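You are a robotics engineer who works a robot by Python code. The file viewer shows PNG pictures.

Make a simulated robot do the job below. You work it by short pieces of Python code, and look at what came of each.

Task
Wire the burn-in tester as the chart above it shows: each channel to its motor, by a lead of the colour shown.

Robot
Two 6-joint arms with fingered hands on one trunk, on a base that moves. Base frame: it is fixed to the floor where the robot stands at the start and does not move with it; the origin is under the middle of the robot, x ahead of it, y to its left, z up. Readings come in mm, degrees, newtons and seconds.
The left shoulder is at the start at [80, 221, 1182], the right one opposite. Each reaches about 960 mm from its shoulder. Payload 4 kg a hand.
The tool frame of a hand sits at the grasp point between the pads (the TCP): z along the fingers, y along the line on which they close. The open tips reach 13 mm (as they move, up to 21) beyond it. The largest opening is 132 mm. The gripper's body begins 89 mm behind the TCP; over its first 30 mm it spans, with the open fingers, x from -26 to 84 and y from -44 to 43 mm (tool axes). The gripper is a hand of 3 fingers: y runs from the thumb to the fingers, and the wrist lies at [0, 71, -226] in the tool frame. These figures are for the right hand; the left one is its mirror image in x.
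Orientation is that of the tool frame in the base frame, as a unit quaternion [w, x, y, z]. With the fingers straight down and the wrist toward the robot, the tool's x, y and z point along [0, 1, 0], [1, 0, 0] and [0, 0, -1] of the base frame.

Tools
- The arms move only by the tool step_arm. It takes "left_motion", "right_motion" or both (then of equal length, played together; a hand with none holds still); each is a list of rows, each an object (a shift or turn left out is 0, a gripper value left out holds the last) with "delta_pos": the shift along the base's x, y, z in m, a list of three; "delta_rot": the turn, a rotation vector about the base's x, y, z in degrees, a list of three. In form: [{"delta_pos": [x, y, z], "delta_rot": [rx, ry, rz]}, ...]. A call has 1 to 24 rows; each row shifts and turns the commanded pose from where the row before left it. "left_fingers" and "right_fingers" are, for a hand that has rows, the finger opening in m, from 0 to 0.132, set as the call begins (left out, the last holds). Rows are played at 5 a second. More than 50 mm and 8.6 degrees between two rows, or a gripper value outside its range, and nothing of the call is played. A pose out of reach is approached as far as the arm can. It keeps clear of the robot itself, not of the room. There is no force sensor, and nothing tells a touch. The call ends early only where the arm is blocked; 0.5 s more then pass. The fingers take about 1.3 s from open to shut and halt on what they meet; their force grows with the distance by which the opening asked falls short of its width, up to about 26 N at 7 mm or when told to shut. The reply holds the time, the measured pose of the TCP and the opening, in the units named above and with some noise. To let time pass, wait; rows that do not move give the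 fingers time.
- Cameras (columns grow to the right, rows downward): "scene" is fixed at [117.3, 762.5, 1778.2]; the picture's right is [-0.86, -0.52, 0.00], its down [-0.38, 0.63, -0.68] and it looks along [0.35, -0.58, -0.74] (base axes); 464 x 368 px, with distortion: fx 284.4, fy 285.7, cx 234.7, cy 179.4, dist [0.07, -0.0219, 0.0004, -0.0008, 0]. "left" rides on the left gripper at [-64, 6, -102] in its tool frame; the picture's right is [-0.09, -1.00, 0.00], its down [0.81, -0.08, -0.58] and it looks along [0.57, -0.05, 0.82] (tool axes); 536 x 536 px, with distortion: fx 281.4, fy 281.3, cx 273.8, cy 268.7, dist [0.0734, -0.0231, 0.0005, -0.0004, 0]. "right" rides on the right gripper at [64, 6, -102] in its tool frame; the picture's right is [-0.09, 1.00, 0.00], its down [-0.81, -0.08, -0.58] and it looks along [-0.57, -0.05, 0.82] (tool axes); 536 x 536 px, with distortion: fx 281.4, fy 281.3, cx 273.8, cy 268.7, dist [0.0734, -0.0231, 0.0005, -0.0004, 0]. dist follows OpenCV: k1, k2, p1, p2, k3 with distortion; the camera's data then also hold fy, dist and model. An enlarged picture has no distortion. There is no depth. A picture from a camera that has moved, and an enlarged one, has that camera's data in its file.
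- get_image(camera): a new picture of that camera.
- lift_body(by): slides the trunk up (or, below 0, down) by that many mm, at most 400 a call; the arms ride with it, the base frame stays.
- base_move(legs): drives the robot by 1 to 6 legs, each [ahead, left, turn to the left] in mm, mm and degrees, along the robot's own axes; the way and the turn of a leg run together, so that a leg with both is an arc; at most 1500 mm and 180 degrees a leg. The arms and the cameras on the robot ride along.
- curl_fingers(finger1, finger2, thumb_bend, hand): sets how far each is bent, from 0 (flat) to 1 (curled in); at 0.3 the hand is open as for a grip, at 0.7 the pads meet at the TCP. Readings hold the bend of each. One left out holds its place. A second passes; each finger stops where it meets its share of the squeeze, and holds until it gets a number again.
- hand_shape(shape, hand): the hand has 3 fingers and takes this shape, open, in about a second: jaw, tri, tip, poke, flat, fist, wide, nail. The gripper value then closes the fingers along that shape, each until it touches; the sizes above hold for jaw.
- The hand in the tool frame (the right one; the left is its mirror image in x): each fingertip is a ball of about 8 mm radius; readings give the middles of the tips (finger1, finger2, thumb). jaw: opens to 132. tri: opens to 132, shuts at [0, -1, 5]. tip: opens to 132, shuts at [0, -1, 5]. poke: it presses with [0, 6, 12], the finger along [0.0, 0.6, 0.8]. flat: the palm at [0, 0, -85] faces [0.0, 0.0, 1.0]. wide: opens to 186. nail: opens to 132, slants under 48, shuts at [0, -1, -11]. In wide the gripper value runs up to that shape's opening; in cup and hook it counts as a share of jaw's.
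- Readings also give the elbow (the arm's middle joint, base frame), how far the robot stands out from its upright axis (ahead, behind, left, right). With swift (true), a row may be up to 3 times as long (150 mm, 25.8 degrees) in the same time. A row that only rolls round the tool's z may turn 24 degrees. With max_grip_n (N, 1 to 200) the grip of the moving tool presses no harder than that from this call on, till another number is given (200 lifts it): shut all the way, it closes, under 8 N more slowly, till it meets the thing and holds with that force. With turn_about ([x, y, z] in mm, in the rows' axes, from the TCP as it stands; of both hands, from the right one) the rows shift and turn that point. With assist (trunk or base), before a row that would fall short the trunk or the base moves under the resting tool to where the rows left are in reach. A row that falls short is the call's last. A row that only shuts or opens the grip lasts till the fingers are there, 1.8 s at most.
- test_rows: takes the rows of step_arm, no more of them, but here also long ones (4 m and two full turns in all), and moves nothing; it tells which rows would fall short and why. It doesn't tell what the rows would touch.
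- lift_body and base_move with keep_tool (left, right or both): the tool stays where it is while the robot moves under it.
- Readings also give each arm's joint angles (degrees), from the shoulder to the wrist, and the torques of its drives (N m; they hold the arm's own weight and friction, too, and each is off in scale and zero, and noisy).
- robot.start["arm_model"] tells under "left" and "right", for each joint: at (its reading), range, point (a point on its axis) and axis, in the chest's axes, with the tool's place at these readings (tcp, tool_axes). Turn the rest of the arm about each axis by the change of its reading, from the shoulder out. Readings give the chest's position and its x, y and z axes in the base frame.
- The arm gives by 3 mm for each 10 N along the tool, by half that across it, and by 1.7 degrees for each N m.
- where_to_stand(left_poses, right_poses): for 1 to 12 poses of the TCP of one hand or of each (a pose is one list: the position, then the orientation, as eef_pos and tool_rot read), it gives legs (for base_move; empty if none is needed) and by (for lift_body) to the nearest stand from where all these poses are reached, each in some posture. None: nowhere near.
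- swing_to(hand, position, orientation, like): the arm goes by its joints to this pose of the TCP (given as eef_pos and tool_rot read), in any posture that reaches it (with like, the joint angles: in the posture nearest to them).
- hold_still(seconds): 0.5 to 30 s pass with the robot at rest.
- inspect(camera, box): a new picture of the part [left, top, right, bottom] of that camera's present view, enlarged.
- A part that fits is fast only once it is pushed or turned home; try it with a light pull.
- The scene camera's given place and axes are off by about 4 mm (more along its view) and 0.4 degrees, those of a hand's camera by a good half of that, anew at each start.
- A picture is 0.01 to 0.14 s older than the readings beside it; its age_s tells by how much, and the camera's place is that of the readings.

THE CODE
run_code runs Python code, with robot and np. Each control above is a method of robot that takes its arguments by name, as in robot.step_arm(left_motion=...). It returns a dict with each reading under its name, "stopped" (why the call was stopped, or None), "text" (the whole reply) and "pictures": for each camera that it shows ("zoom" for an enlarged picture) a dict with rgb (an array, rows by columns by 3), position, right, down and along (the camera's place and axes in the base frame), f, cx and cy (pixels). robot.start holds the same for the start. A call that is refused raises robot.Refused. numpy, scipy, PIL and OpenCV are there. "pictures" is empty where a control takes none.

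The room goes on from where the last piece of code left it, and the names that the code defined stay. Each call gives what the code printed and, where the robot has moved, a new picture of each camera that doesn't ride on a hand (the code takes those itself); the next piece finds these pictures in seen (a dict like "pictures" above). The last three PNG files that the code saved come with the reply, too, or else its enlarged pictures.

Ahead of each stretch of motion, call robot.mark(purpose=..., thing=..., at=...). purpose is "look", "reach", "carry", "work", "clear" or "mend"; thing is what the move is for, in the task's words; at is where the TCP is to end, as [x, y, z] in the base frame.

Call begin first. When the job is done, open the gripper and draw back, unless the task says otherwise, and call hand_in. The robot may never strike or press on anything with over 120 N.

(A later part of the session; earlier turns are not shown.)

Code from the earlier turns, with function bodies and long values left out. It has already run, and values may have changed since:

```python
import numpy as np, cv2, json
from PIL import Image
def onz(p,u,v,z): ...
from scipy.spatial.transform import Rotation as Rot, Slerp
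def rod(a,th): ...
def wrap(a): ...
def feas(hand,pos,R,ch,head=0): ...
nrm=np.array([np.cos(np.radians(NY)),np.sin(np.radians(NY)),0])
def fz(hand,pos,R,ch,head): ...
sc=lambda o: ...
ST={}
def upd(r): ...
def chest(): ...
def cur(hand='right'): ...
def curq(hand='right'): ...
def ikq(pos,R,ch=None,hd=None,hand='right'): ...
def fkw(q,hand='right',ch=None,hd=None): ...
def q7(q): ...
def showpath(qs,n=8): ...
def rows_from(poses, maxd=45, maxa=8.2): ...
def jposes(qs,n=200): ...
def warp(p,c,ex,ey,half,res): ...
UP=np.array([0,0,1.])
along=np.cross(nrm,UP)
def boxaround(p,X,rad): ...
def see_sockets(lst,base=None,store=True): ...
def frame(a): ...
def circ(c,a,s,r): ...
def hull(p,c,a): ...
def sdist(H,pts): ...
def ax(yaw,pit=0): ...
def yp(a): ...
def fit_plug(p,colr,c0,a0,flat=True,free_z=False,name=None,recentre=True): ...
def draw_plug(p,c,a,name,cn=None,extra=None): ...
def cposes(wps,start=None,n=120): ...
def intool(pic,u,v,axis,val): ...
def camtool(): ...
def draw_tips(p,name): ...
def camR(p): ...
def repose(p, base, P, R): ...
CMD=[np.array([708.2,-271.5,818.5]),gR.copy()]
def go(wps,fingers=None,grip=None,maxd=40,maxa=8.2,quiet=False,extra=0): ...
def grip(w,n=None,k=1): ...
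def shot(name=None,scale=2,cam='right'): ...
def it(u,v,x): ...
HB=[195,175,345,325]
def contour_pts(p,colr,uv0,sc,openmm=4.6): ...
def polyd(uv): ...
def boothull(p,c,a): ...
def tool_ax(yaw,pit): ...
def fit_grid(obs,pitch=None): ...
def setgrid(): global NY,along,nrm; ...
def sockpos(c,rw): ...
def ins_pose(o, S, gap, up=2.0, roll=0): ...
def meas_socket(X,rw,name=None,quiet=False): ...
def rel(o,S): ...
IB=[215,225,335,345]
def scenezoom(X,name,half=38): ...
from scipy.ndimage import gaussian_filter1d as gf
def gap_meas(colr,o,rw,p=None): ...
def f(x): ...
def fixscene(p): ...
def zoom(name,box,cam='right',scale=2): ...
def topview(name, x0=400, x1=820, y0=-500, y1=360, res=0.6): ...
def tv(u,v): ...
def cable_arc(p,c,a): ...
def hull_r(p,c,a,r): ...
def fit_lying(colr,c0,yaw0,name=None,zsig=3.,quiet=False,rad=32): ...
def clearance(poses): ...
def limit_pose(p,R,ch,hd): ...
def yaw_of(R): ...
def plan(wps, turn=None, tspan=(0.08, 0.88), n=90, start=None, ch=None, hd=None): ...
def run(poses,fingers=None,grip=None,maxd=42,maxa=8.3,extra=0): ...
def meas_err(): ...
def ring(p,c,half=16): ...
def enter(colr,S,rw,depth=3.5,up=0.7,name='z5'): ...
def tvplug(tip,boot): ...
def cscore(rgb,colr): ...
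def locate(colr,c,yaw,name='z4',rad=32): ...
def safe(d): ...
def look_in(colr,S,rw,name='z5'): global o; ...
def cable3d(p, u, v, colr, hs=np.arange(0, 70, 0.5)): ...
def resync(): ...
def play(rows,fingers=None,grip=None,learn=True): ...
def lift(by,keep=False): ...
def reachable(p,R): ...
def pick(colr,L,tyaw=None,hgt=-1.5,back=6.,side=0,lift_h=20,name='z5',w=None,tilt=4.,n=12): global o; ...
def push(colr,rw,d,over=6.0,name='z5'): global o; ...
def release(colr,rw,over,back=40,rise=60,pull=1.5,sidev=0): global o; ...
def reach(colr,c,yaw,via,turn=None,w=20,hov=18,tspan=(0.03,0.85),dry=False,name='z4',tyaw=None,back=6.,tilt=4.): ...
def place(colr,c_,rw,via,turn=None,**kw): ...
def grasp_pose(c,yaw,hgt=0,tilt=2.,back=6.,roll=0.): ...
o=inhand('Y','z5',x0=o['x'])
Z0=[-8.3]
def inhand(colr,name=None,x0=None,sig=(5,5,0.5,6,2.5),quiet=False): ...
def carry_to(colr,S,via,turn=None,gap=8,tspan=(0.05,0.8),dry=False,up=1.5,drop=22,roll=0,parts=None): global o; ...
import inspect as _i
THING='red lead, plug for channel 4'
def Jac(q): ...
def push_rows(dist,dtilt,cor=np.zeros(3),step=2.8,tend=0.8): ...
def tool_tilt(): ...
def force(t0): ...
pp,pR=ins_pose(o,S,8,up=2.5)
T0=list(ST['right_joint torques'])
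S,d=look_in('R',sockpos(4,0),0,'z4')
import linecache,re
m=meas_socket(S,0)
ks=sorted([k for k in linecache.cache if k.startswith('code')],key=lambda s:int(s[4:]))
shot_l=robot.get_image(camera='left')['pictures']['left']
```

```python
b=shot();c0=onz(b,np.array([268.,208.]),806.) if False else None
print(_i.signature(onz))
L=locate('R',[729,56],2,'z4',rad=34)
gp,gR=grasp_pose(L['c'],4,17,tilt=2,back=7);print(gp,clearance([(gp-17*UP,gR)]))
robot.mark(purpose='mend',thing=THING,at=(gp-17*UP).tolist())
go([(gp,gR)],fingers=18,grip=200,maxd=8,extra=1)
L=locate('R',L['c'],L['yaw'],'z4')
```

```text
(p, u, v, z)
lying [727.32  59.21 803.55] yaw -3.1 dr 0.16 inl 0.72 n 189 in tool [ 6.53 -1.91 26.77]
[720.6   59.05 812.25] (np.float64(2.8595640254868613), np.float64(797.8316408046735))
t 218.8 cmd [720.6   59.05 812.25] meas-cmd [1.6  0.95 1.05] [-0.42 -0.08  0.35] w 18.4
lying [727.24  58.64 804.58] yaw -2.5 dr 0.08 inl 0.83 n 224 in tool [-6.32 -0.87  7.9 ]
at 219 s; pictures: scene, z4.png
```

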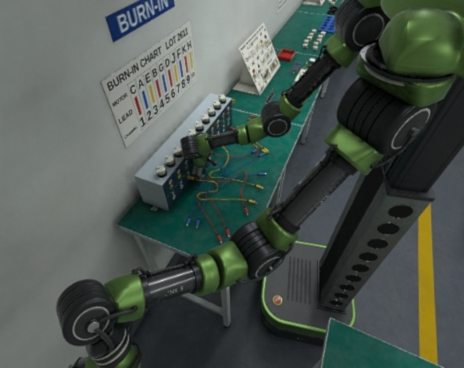

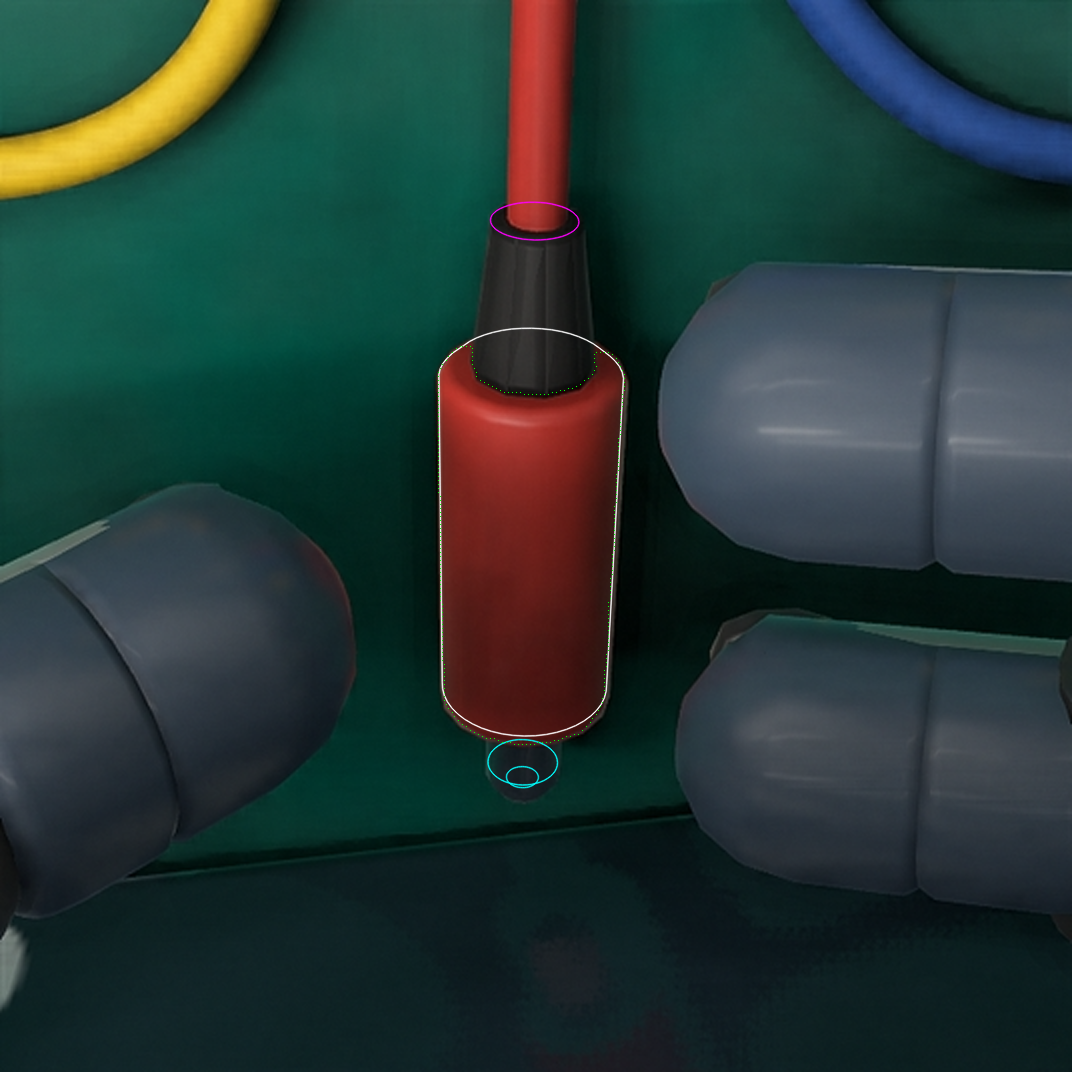

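```python
def seat(colr,name=None):
    p=zoom(name,HB);im=p['rgb'].astype(float);cs=gf(cscore(im,colr).astype(float),1.0)
    def edge(v,sgn):
        g=np.gradient(v)*sgn;i=int(np.argmax(g));i=min(max(i,1),len(g)-2);return i+0.5*(g[i-1]-g[i+1])/(g[i-1]-2*g[i]+g[i+1]+1e-9)
    th=max(edge(cs[r_-2:r_+3,205:285].mean(0),1)+205 for r_ in range(325,365,4))
    ff=min(edge(cs[r_-2:r_+3,285:340].mean(0),-1)+285 for r_ in range(385,420,4))
    fr=edge(cs[430:500,268:282].mean(1),-1)+430;ju=edge(cs[225:320,258:270].mean(1),1)+225
    print('seat: thumb %.1f finger %.1f gap %.1f | front %.1f junction %.1f length %.1f'%(th*2,ff*2,(ff-th)*2,fr*2,ju*2,(fr-ju)*2),'w',ST['right_gripper_width'])
    return np.array([th,ff,fr,ju])*2
gp,gR=grasp_pose(L['c'],2.,-1.3,tilt=4.,back=7.,roll=-2);print(gp,clearance([(gp,gR)]))
tq0=ST['right_joint torques'];go([(gp+UP*8,gR),(gp,gR)],maxd=7);force(tq0);print(meas_err())
grip(0,6);s0=seat('R','z3');force(tq0)
go([(CMD[0]+UP*6,CMD[1])],maxd=6,extra=1);s1=seat('R','z4')
```

```text
[720.82  58.43 794.99] (np.float64(7.913018906587545), np.float64(796.4814942380876))
t 219.9 cmd [720.82  58.43 794.99] meas-cmd [ 0.78 -2.73  4.21] [ 0.09 -0.32  0.23] w 18.5
force fwd 4.2 along -4.5 up -9.5, moment about left 0.54
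[ 1.28 -2.76  4.04]
t 221.1 w 5.9 [[11.6, 9.4, -11.1], [-11.7, 10.3, -9.6], [0.1, -11.5, -11.7]] meas-cmd [ 0.78 -0.33  3.01]
seat: thumb 478.9 finger 597.4 gap 118.5 | front 941.2 junction 562.8 length 378.4 w 5.9
force fwd 3.8 along -3.7 up -5.7, moment about left 0.84
t 222.1 cmd [720.82  58.43 800.99] meas-cmd [ 0.88 -1.23  2.01] [-0.26 -0.09  0.33] w 5.8
seat: thumb 478.8 finger 596.7 gap 117.8 | front 932.5 junction 560.1 length 372.4 w 5.8
at 222 s; pictures: scene, z3.png, z4.png
```

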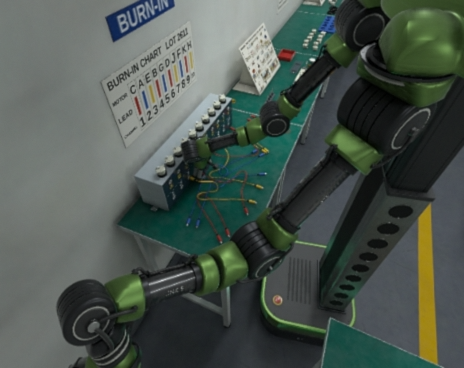

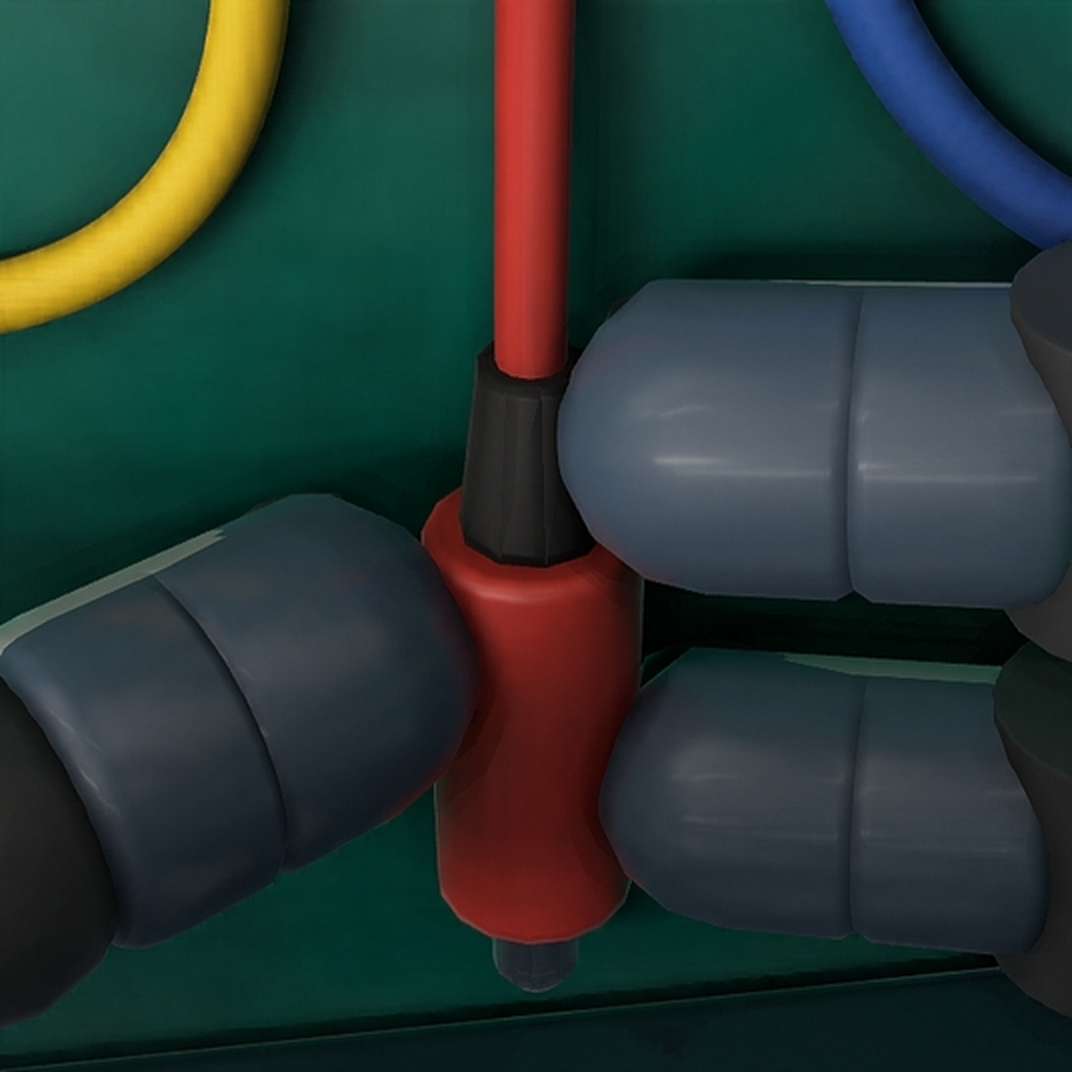

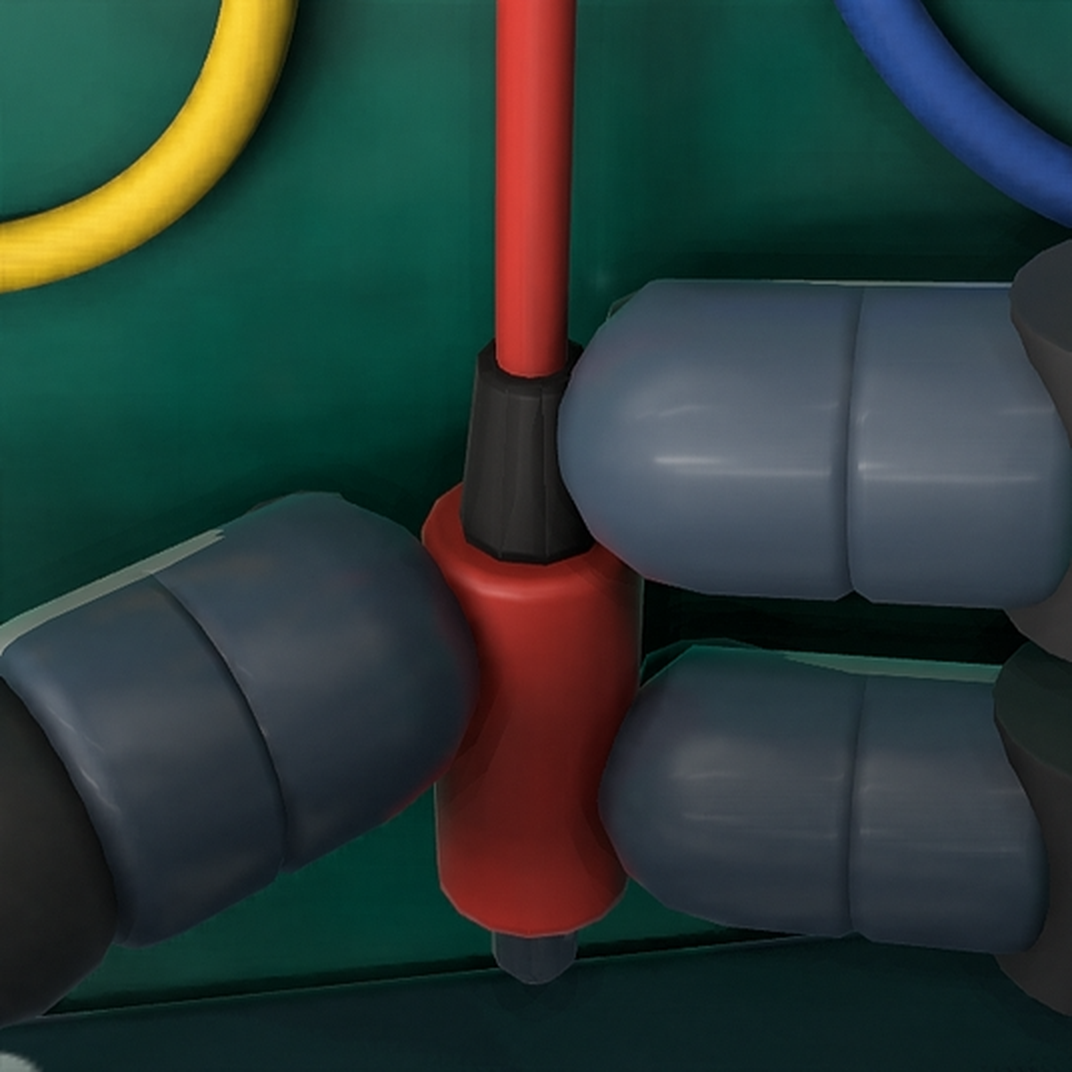

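```python
grip(0,12,k=3);s2=seat('R','z3')
if s2[1]-s2[0]>100:
    grip(0,200,k=3);s3=seat('R','z4')
```

```text
t 225.9 w 5.5 [[11.6, 9.4, -11.1], [-12.1, 10.0, -11.2], [0.0, -10.6, -12.6]] meas-cmd [ 0.68 -1.23  2.01]
seat: thumb 494.3 finger 596.0 gap 101.7 | front 940.3 junction 560.4 length 379.9 w 5.5
t 226.8 w 4.5 [[12.0, 9.0, -11.0], [-12.2, 9.3, -9.3], [0.0, -8.8, -15.1]] meas-cmd [ 0.68 -1.23  2.01]
seat: thumb 541.1 finger 597.8 gap 56.7 | front 940.5 junction 542.0 length 398.5 w 4.5
at 227 s; pictures: scene, z3.png, z4.png
```

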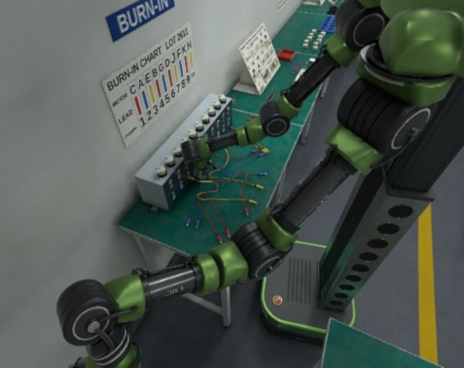

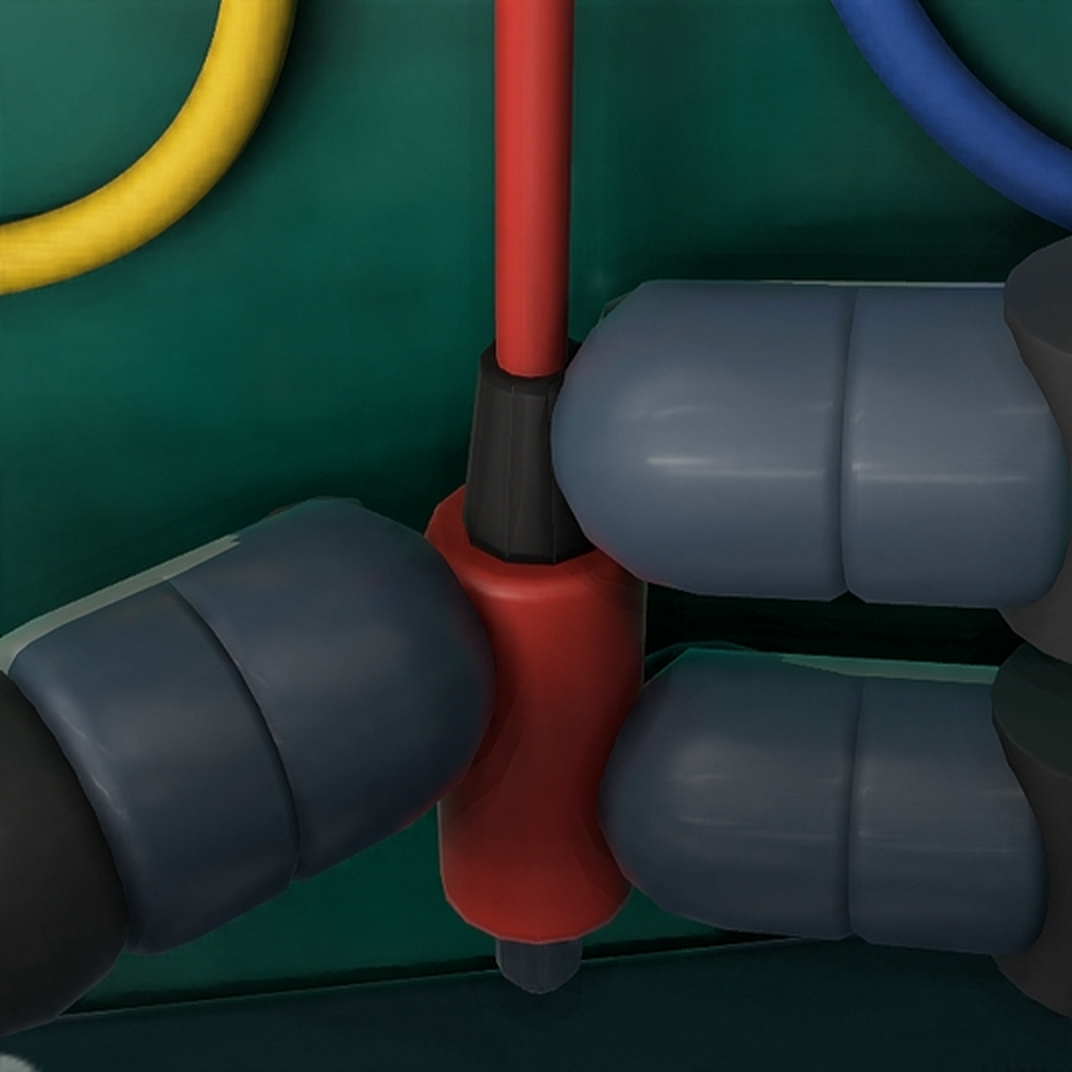

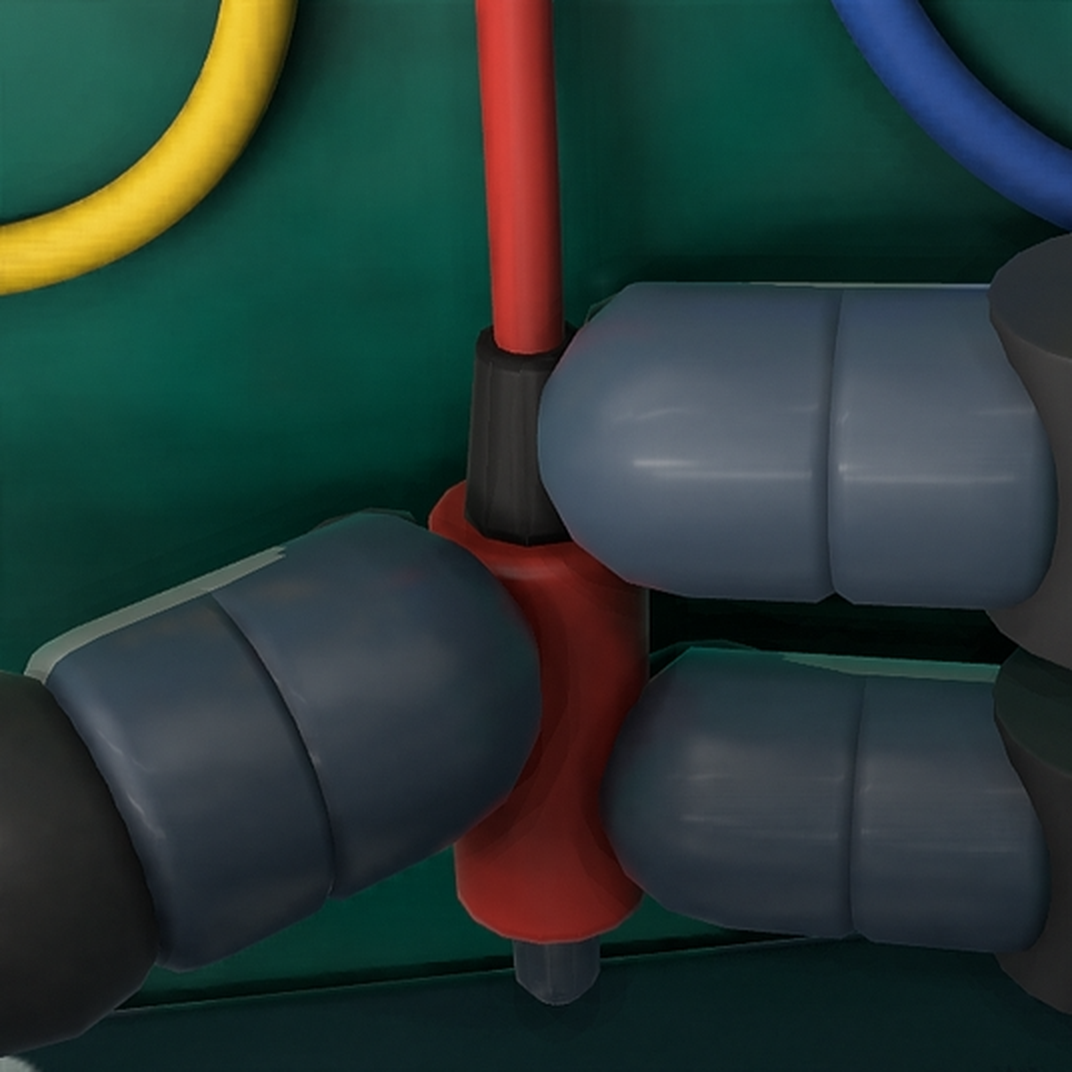

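```python
gp,gR=grasp_pose(L['c'],2.,-0.9,tilt=4.,back=7.,roll=0)
robot.mark(purpose='mend',thing=THING,at=gp.tolist())
go([(gp+UP*1.5,gR)],maxd=6,quiet=True)
play([{'delta_pos':[0,0,0]}],15,200)
go([(gp,gR)],maxd=6);force(tq0);zoom('z2',HB)
grip(0,6);s0=seat('R','z3');force(tq0)
robot.mark(purpose='carry',thing=THING,at=ins_pose(o,sockpos(4,0),8)[0].tolist())
go([(CMD[0]+UP*14-nrm*4,CMD[1])],maxd=7);s1=seat('R');Z0[0]=-7.3;o=inhand('R','z5',x0=[-7,-1,-7.3,-4,2])
```

```text
t 229.3 cmd [720.81  58.72 795.4 ] meas-cmd [-0.01 -0.92  2.7 ] [-0.42 -0.25  0.28] w 16.5
force fwd -0.8 along -4.5 up -5.9, moment about left -0.55
t 230.9 w 5.5 [[11.5, 9.9, -11.1], [-11.9, 11.1, -10.6], [0.1, -12.2, -11.4]] meas-cmd [0.39 0.28 2.5 ]
seat: thumb 489.9 finger 610.0 gap 120.1 | front 944.5 junction 567.6 length 376.9 w 5.5
force fwd 1.8 along -2.1 up -2.9, moment about left 0.22
t 232.1 cmd [716.85  58.19 809.4 ] meas-cmd [-0.65 -0.59  1.1 ] [-0.42 -0.25  0.28] w 5.1
seat: thumb 494.2 finger 611.6 gap 117.4 | front 938.9 junction 563.9 length 375.0 w 5.1
in hand [-7.78 -1.11 -7.29 -5.05  1.9 ] tip [-29.68  -3.05  -6.56] inl 0.97 n 126
at 232 s; pictures: scene, z2.png, z3.png, z5.png
```

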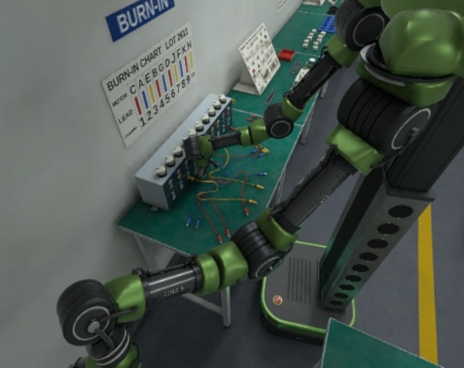

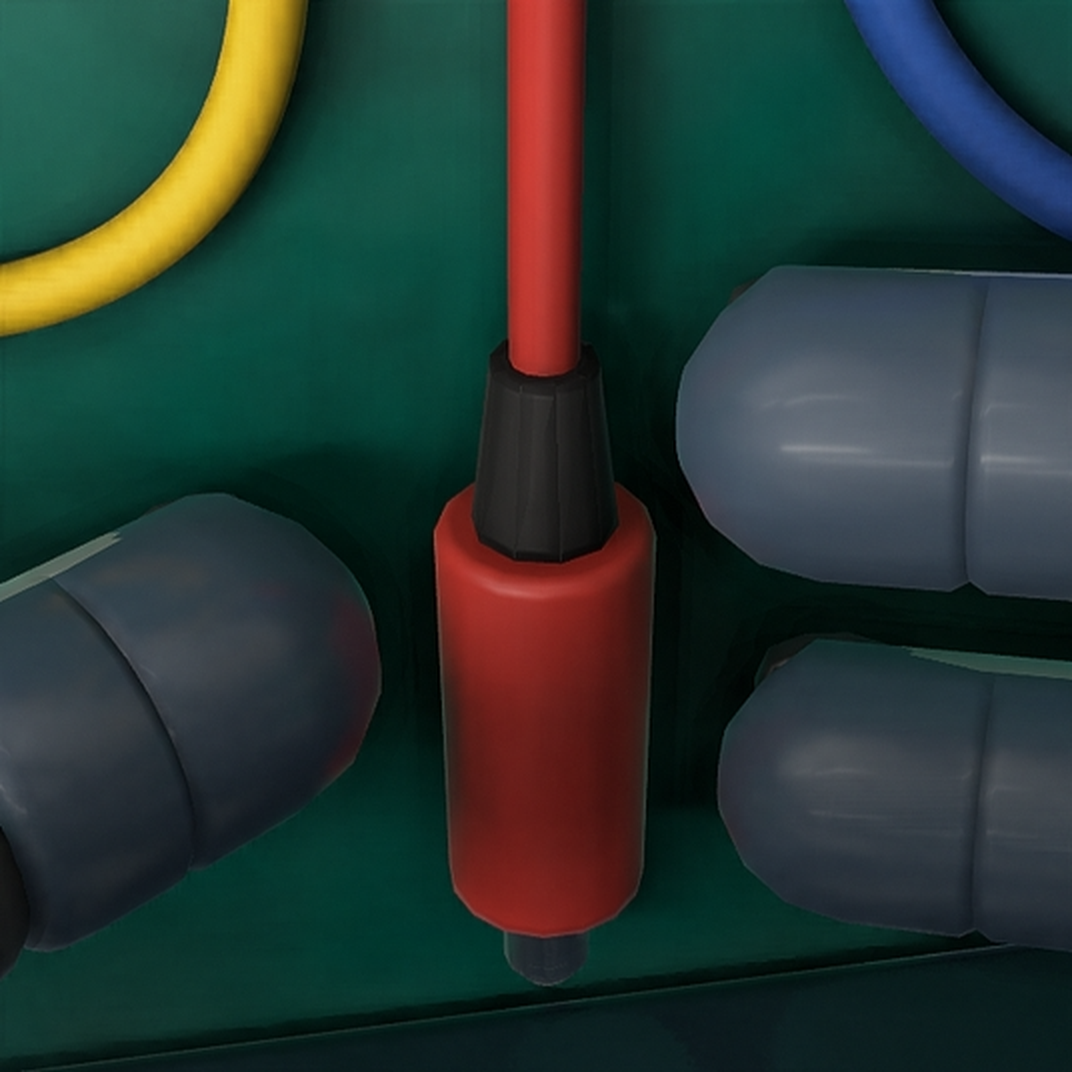

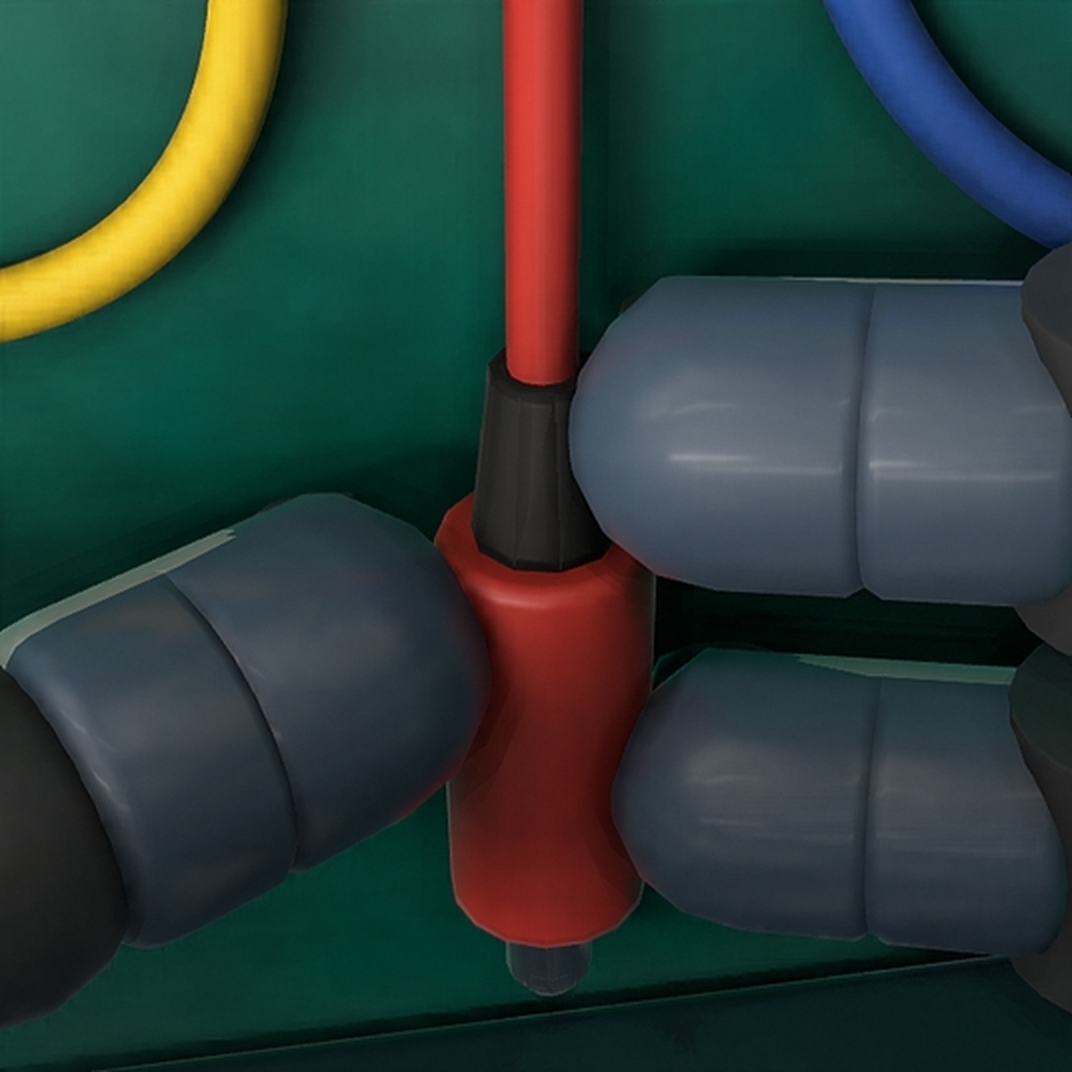

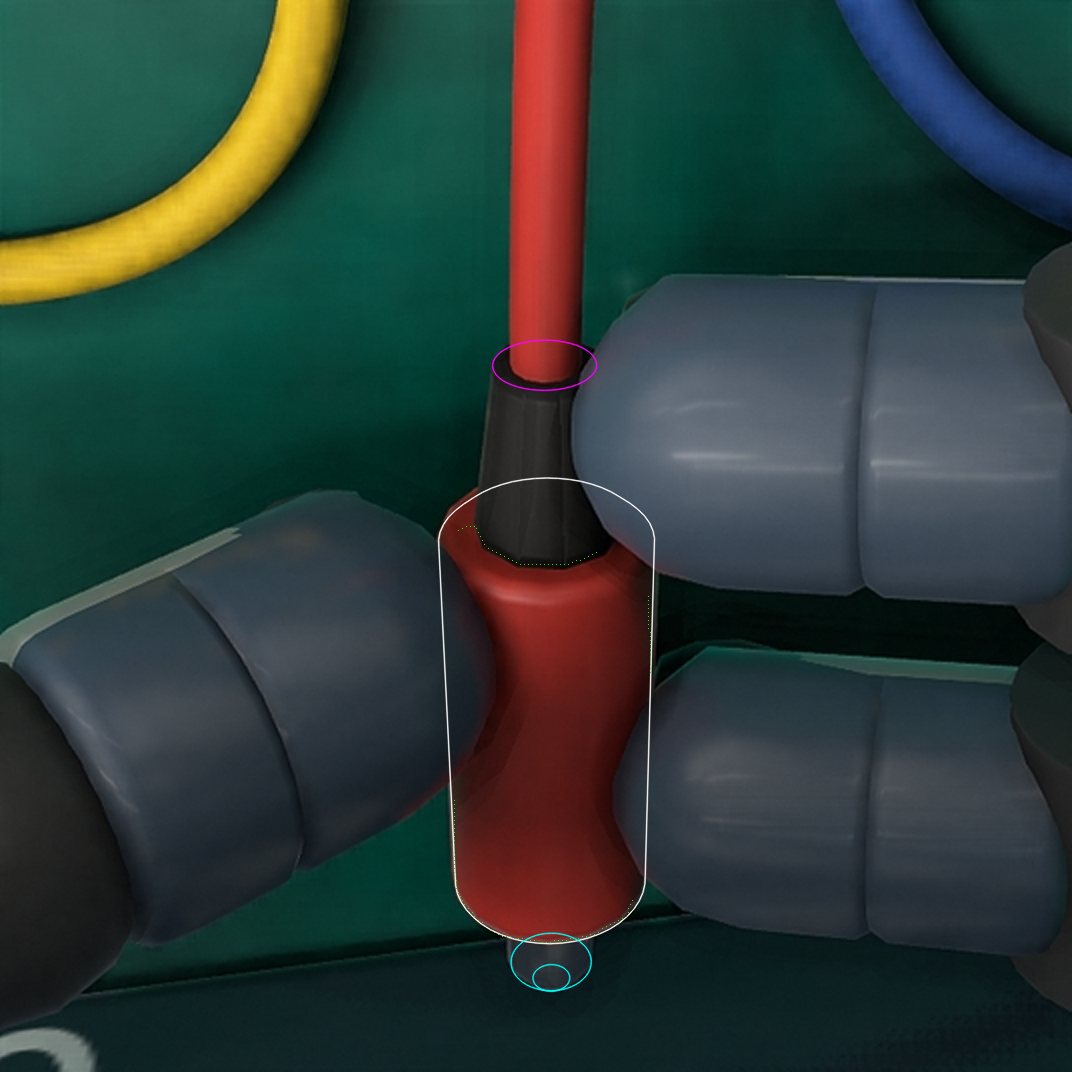

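```python
def look2(colr,S,rw,name):
    global o
    o2=inhand(colr,None,x0=o['x'])
    if o2 is None or o2['inl']<0.5:
        zoom(name,HB);shot('r2');raise RuntimeError('plug not as expected in hand')
    o=o2;m=meas_socket(S,rw);S2=S if m is None else m[1];d=rel(o,S2)
    p=zoom(None,IB);draw_plug(p,o['c'],o['a'],name,extra=[circ(S2,nrm,0,9.115),circ(S2,nrm,0,3.3)])
    return S2,d
def enter2(colr,S,rw,up=1.5,depth=2.0):
    go([ins_pose(o,S,2.5,up=up)],maxd=3,extra=1,quiet=True)
    S2,d=look2(colr,S,rw,'z4')
    assert abs(d@along)<2 and abs(d[2])<2,'off'
    go([ins_pose(o,S2,0.8,up=up),ins_pose(o,S2,-depth,up=up)],maxd=2.5,extra=1,quiet=True);force(T0)
    return look2(colr,S2,rw,'z3')
S=sockpos(4,0);pp,pR=ins_pose(o,S,7,up=2.)
go([(pp-9*nrm,pR),(pp,pR)],maxd=7,extra=1);T0=list(ST['right_joint torques'])
S,d=look_in('R',S,0,'z2');assert safe(d)
robot.mark(purpose='work',thing=THING,at=ins_pose(o,S,-9)[0].tolist())
S,d=enter2('R',S,0);seat('R');print('tilt',tool_tilt())
```

```text
t 233.5 cmd [721.74  59.02 832.83] meas-cmd [-0.04 -1.12  0.97] [-0.37 -0.16  0.43] w 5.1
in hand [-7.63 -1.1  -7.34 -5.28  2.33] tip [-29.52  -3.12  -6.44] inl 0.96 n 123
socket moved fwd -0.13 along -1.69 up -2.25  r 9.126 n 489  on plane: along -1.69 up -2.37
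tip rel socket: fwd -7.02 along 1.78 up 2.12 axis yaw/pitch 7.4 1.6
in hand [-7.52 -1.05 -7.4  -5.35  2.51] tip [-29.41  -3.1   -6.44] inl 0.96 n 124
socket moved fwd 0.31 along -0.13 up -0.43  r 9.087 n 425  on plane: along -0.13 up -0.15
tip rel socket: fwd -2.61 along 0.12 up 0.14 axis yaw/pitch 7.5 1.3
force fwd -2.3 along 3.7 up 3.3, moment about left -0.99
in hand [-7.2  -1.08 -7.43 -5.8   2.08] tip [-29.07  -3.31  -6.63] inl 0.94 n 120
socket moved fwd 0.82 along 0.29 up -0.62  r 9.038 n 377  on plane: along 0.29 up 0.14
tip rel socket: fwd 1.67 along -0.05 up 0.02 axis yaw/pitch 7.1 1.9
seat: thumb 496.3 finger 610.3 gap 114.0 | front 935.0 junction 555.9 length 379.2 w 5.0
tilt 4.006681154909295
at 235 s; pictures: scene, z2.png, z4.png, z3.png
```

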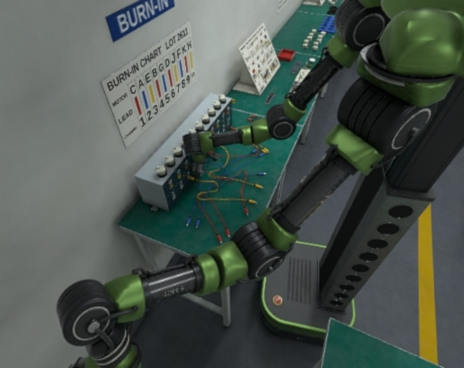

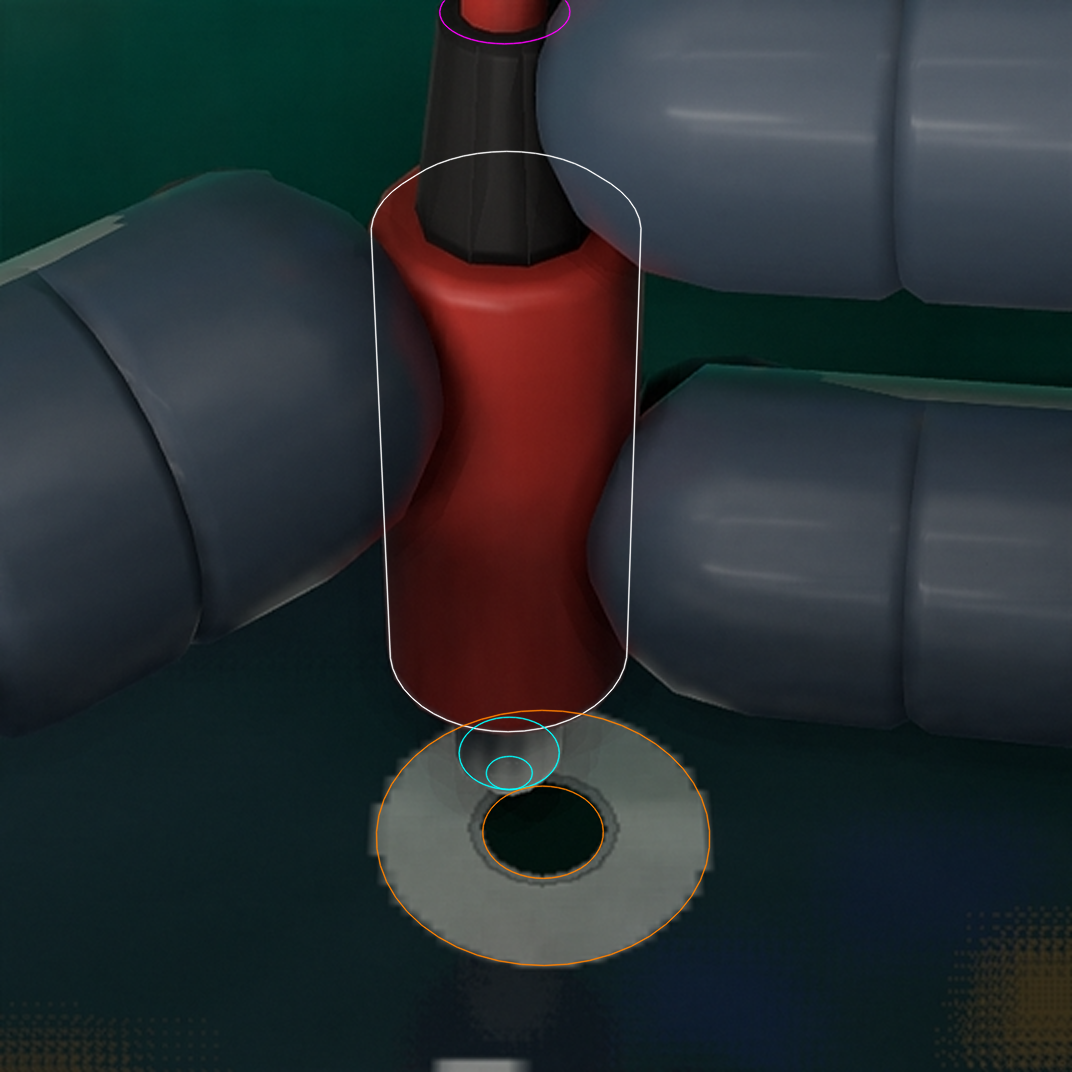

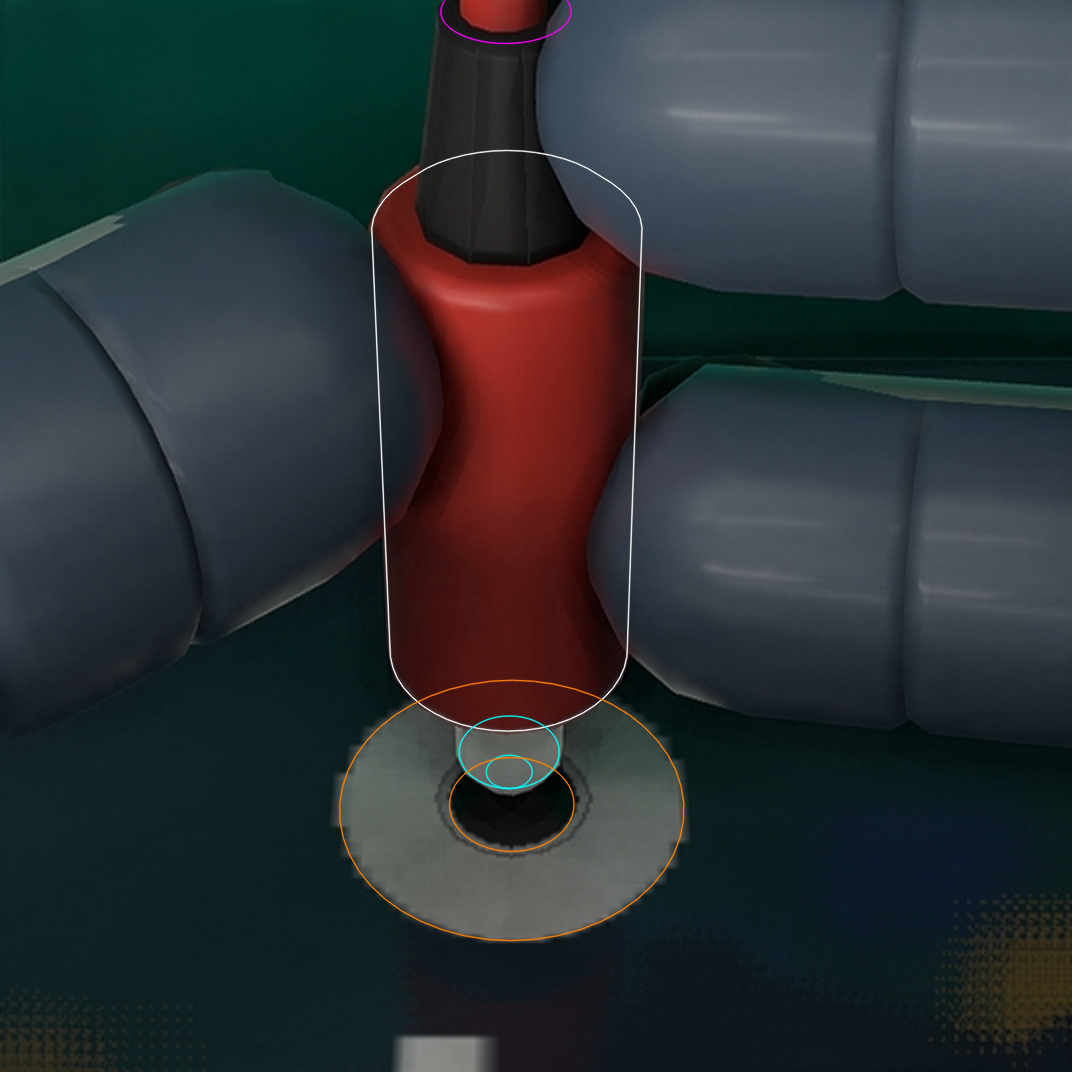

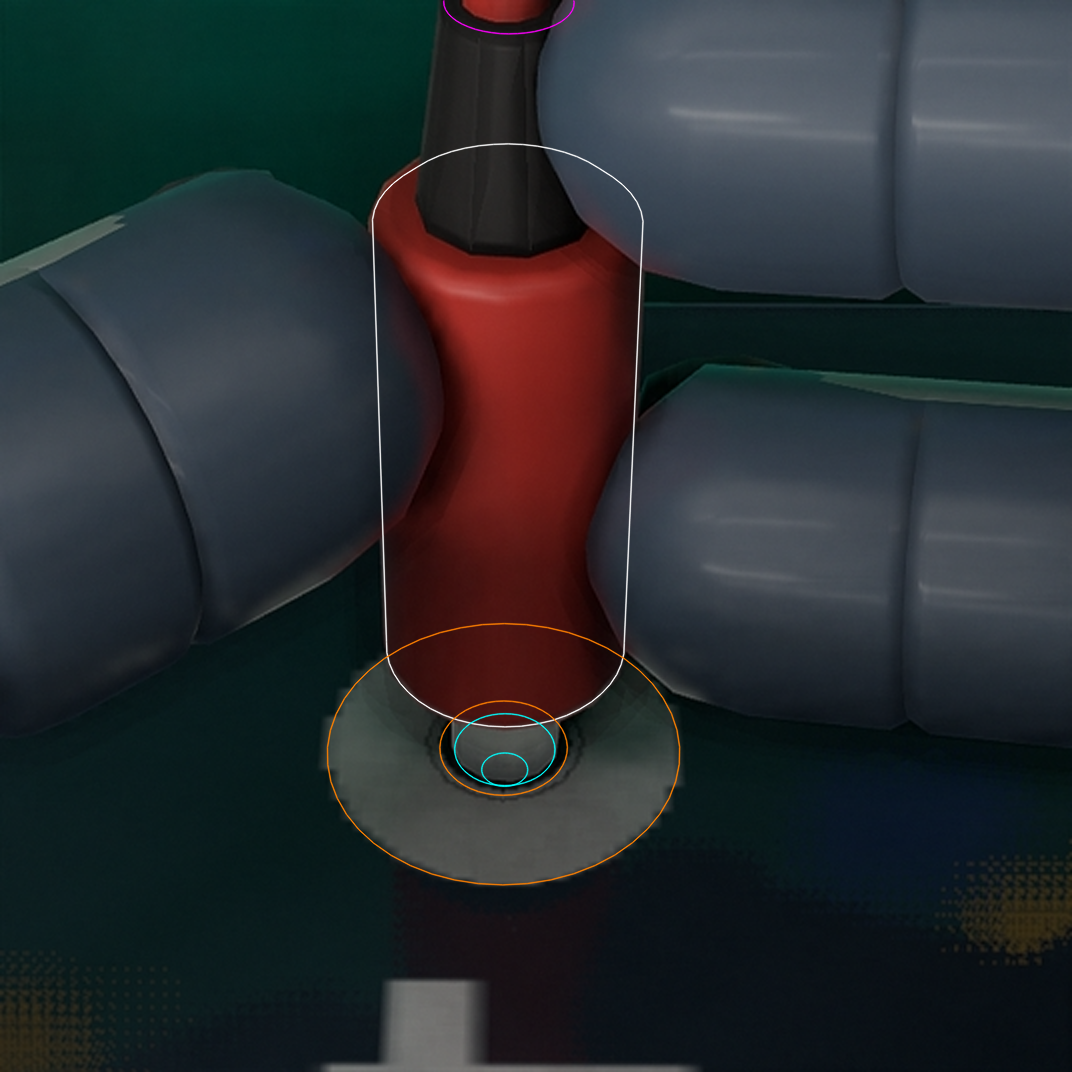

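```python
def push2(colr,rw,d,over=5.5,n=15,tilt_end=7.5,name='z5'):
    global o
    dist=9-min(d@nrm,1.7)+over
    rows=push_rows(dist,max(0,tilt_end-tool_tilt()),step=2.7)
    r=play(rows+[{'delta_pos':[0,0,0]}],0,n)
    e=meas_err();print('t %.1f give %.1f'%(r['time'],-e@nrm));force(T0);seat(colr)
    o=inhand(colr,None,x0=o['x']) or o
    return gap_meas(colr,o,rw,zoom(name,IB)),over
g,over=push2('R',0,d)
```

```text
t 236.6 give 6.8
force fwd 23.6 along 1.1 up -1.7, moment about left 0.96
seat: thumb 529.1 finger 611.8 gap 82.7 | front 904.5 junction 502.0 length 402.5 w 4.9
in hand [-4.61 -0.35 -7.43 -5.32 -0.61] tip [-26.51  -2.39  -7.66] inl 0.69 n 121
gap barrel to panel 6.05 mm (edge -1.10, contrast 5.29)
at 237 s; pictures: scene, z5.png
```

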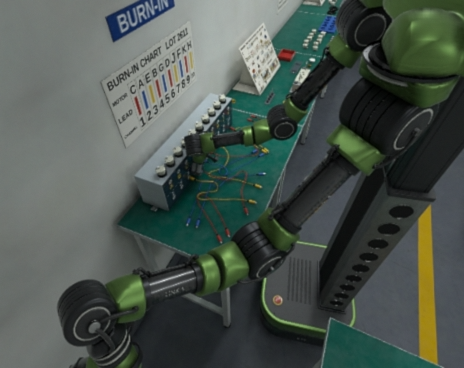

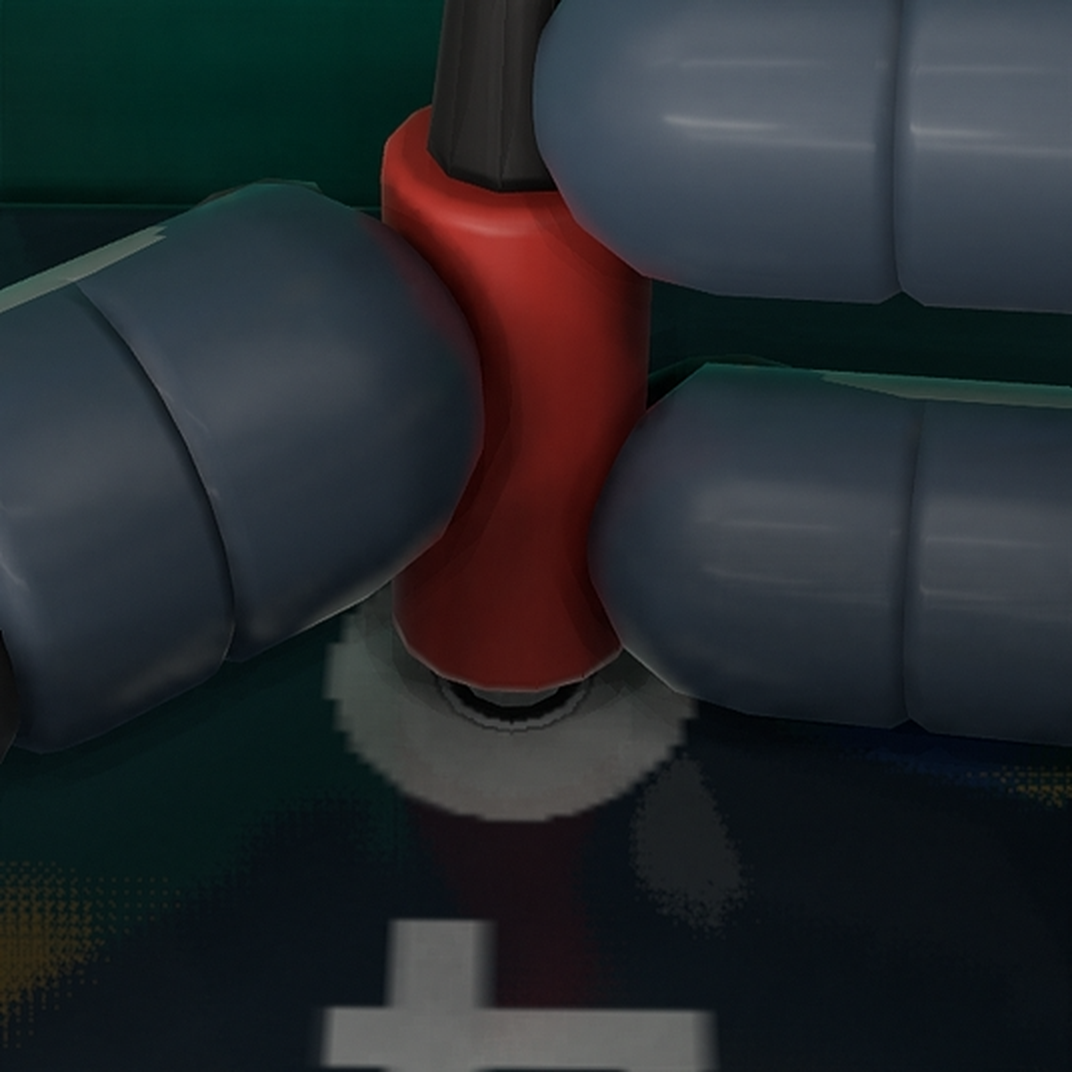

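```python
r=play([{'delta_pos':(UP*1.5/1000).tolist()}]*2+[{'delta_pos':[0,0,0]}])
e=meas_err();print('t %.1f give %.1f'%(r['time'],-e@nrm),e);force(T0);seat('R')
o=inhand('R',None,x0=o['x']) or o
g=gap_meas('R',o,0,zoom('z5',IB))
```

```text
t 237.5 give 4.2 [-4.07 -1.07  0.76]
force fwd 15.7 along 1.0 up 0.7, moment about left 0.99
seat: thumb 524.4 finger 612.4 gap 88.0 | front 889.8 junction 504.4 length 385.3 w 5.0
in hand [-4.12 -0.42 -7.08 -5.88  2.77] tip [-25.98  -2.67  -6.01] inl 0.71 n 113
gap barrel to panel 1.40 mm (edge -0.80, contrast 4.95)
at 238 s; pictures: scene, z5.png
```

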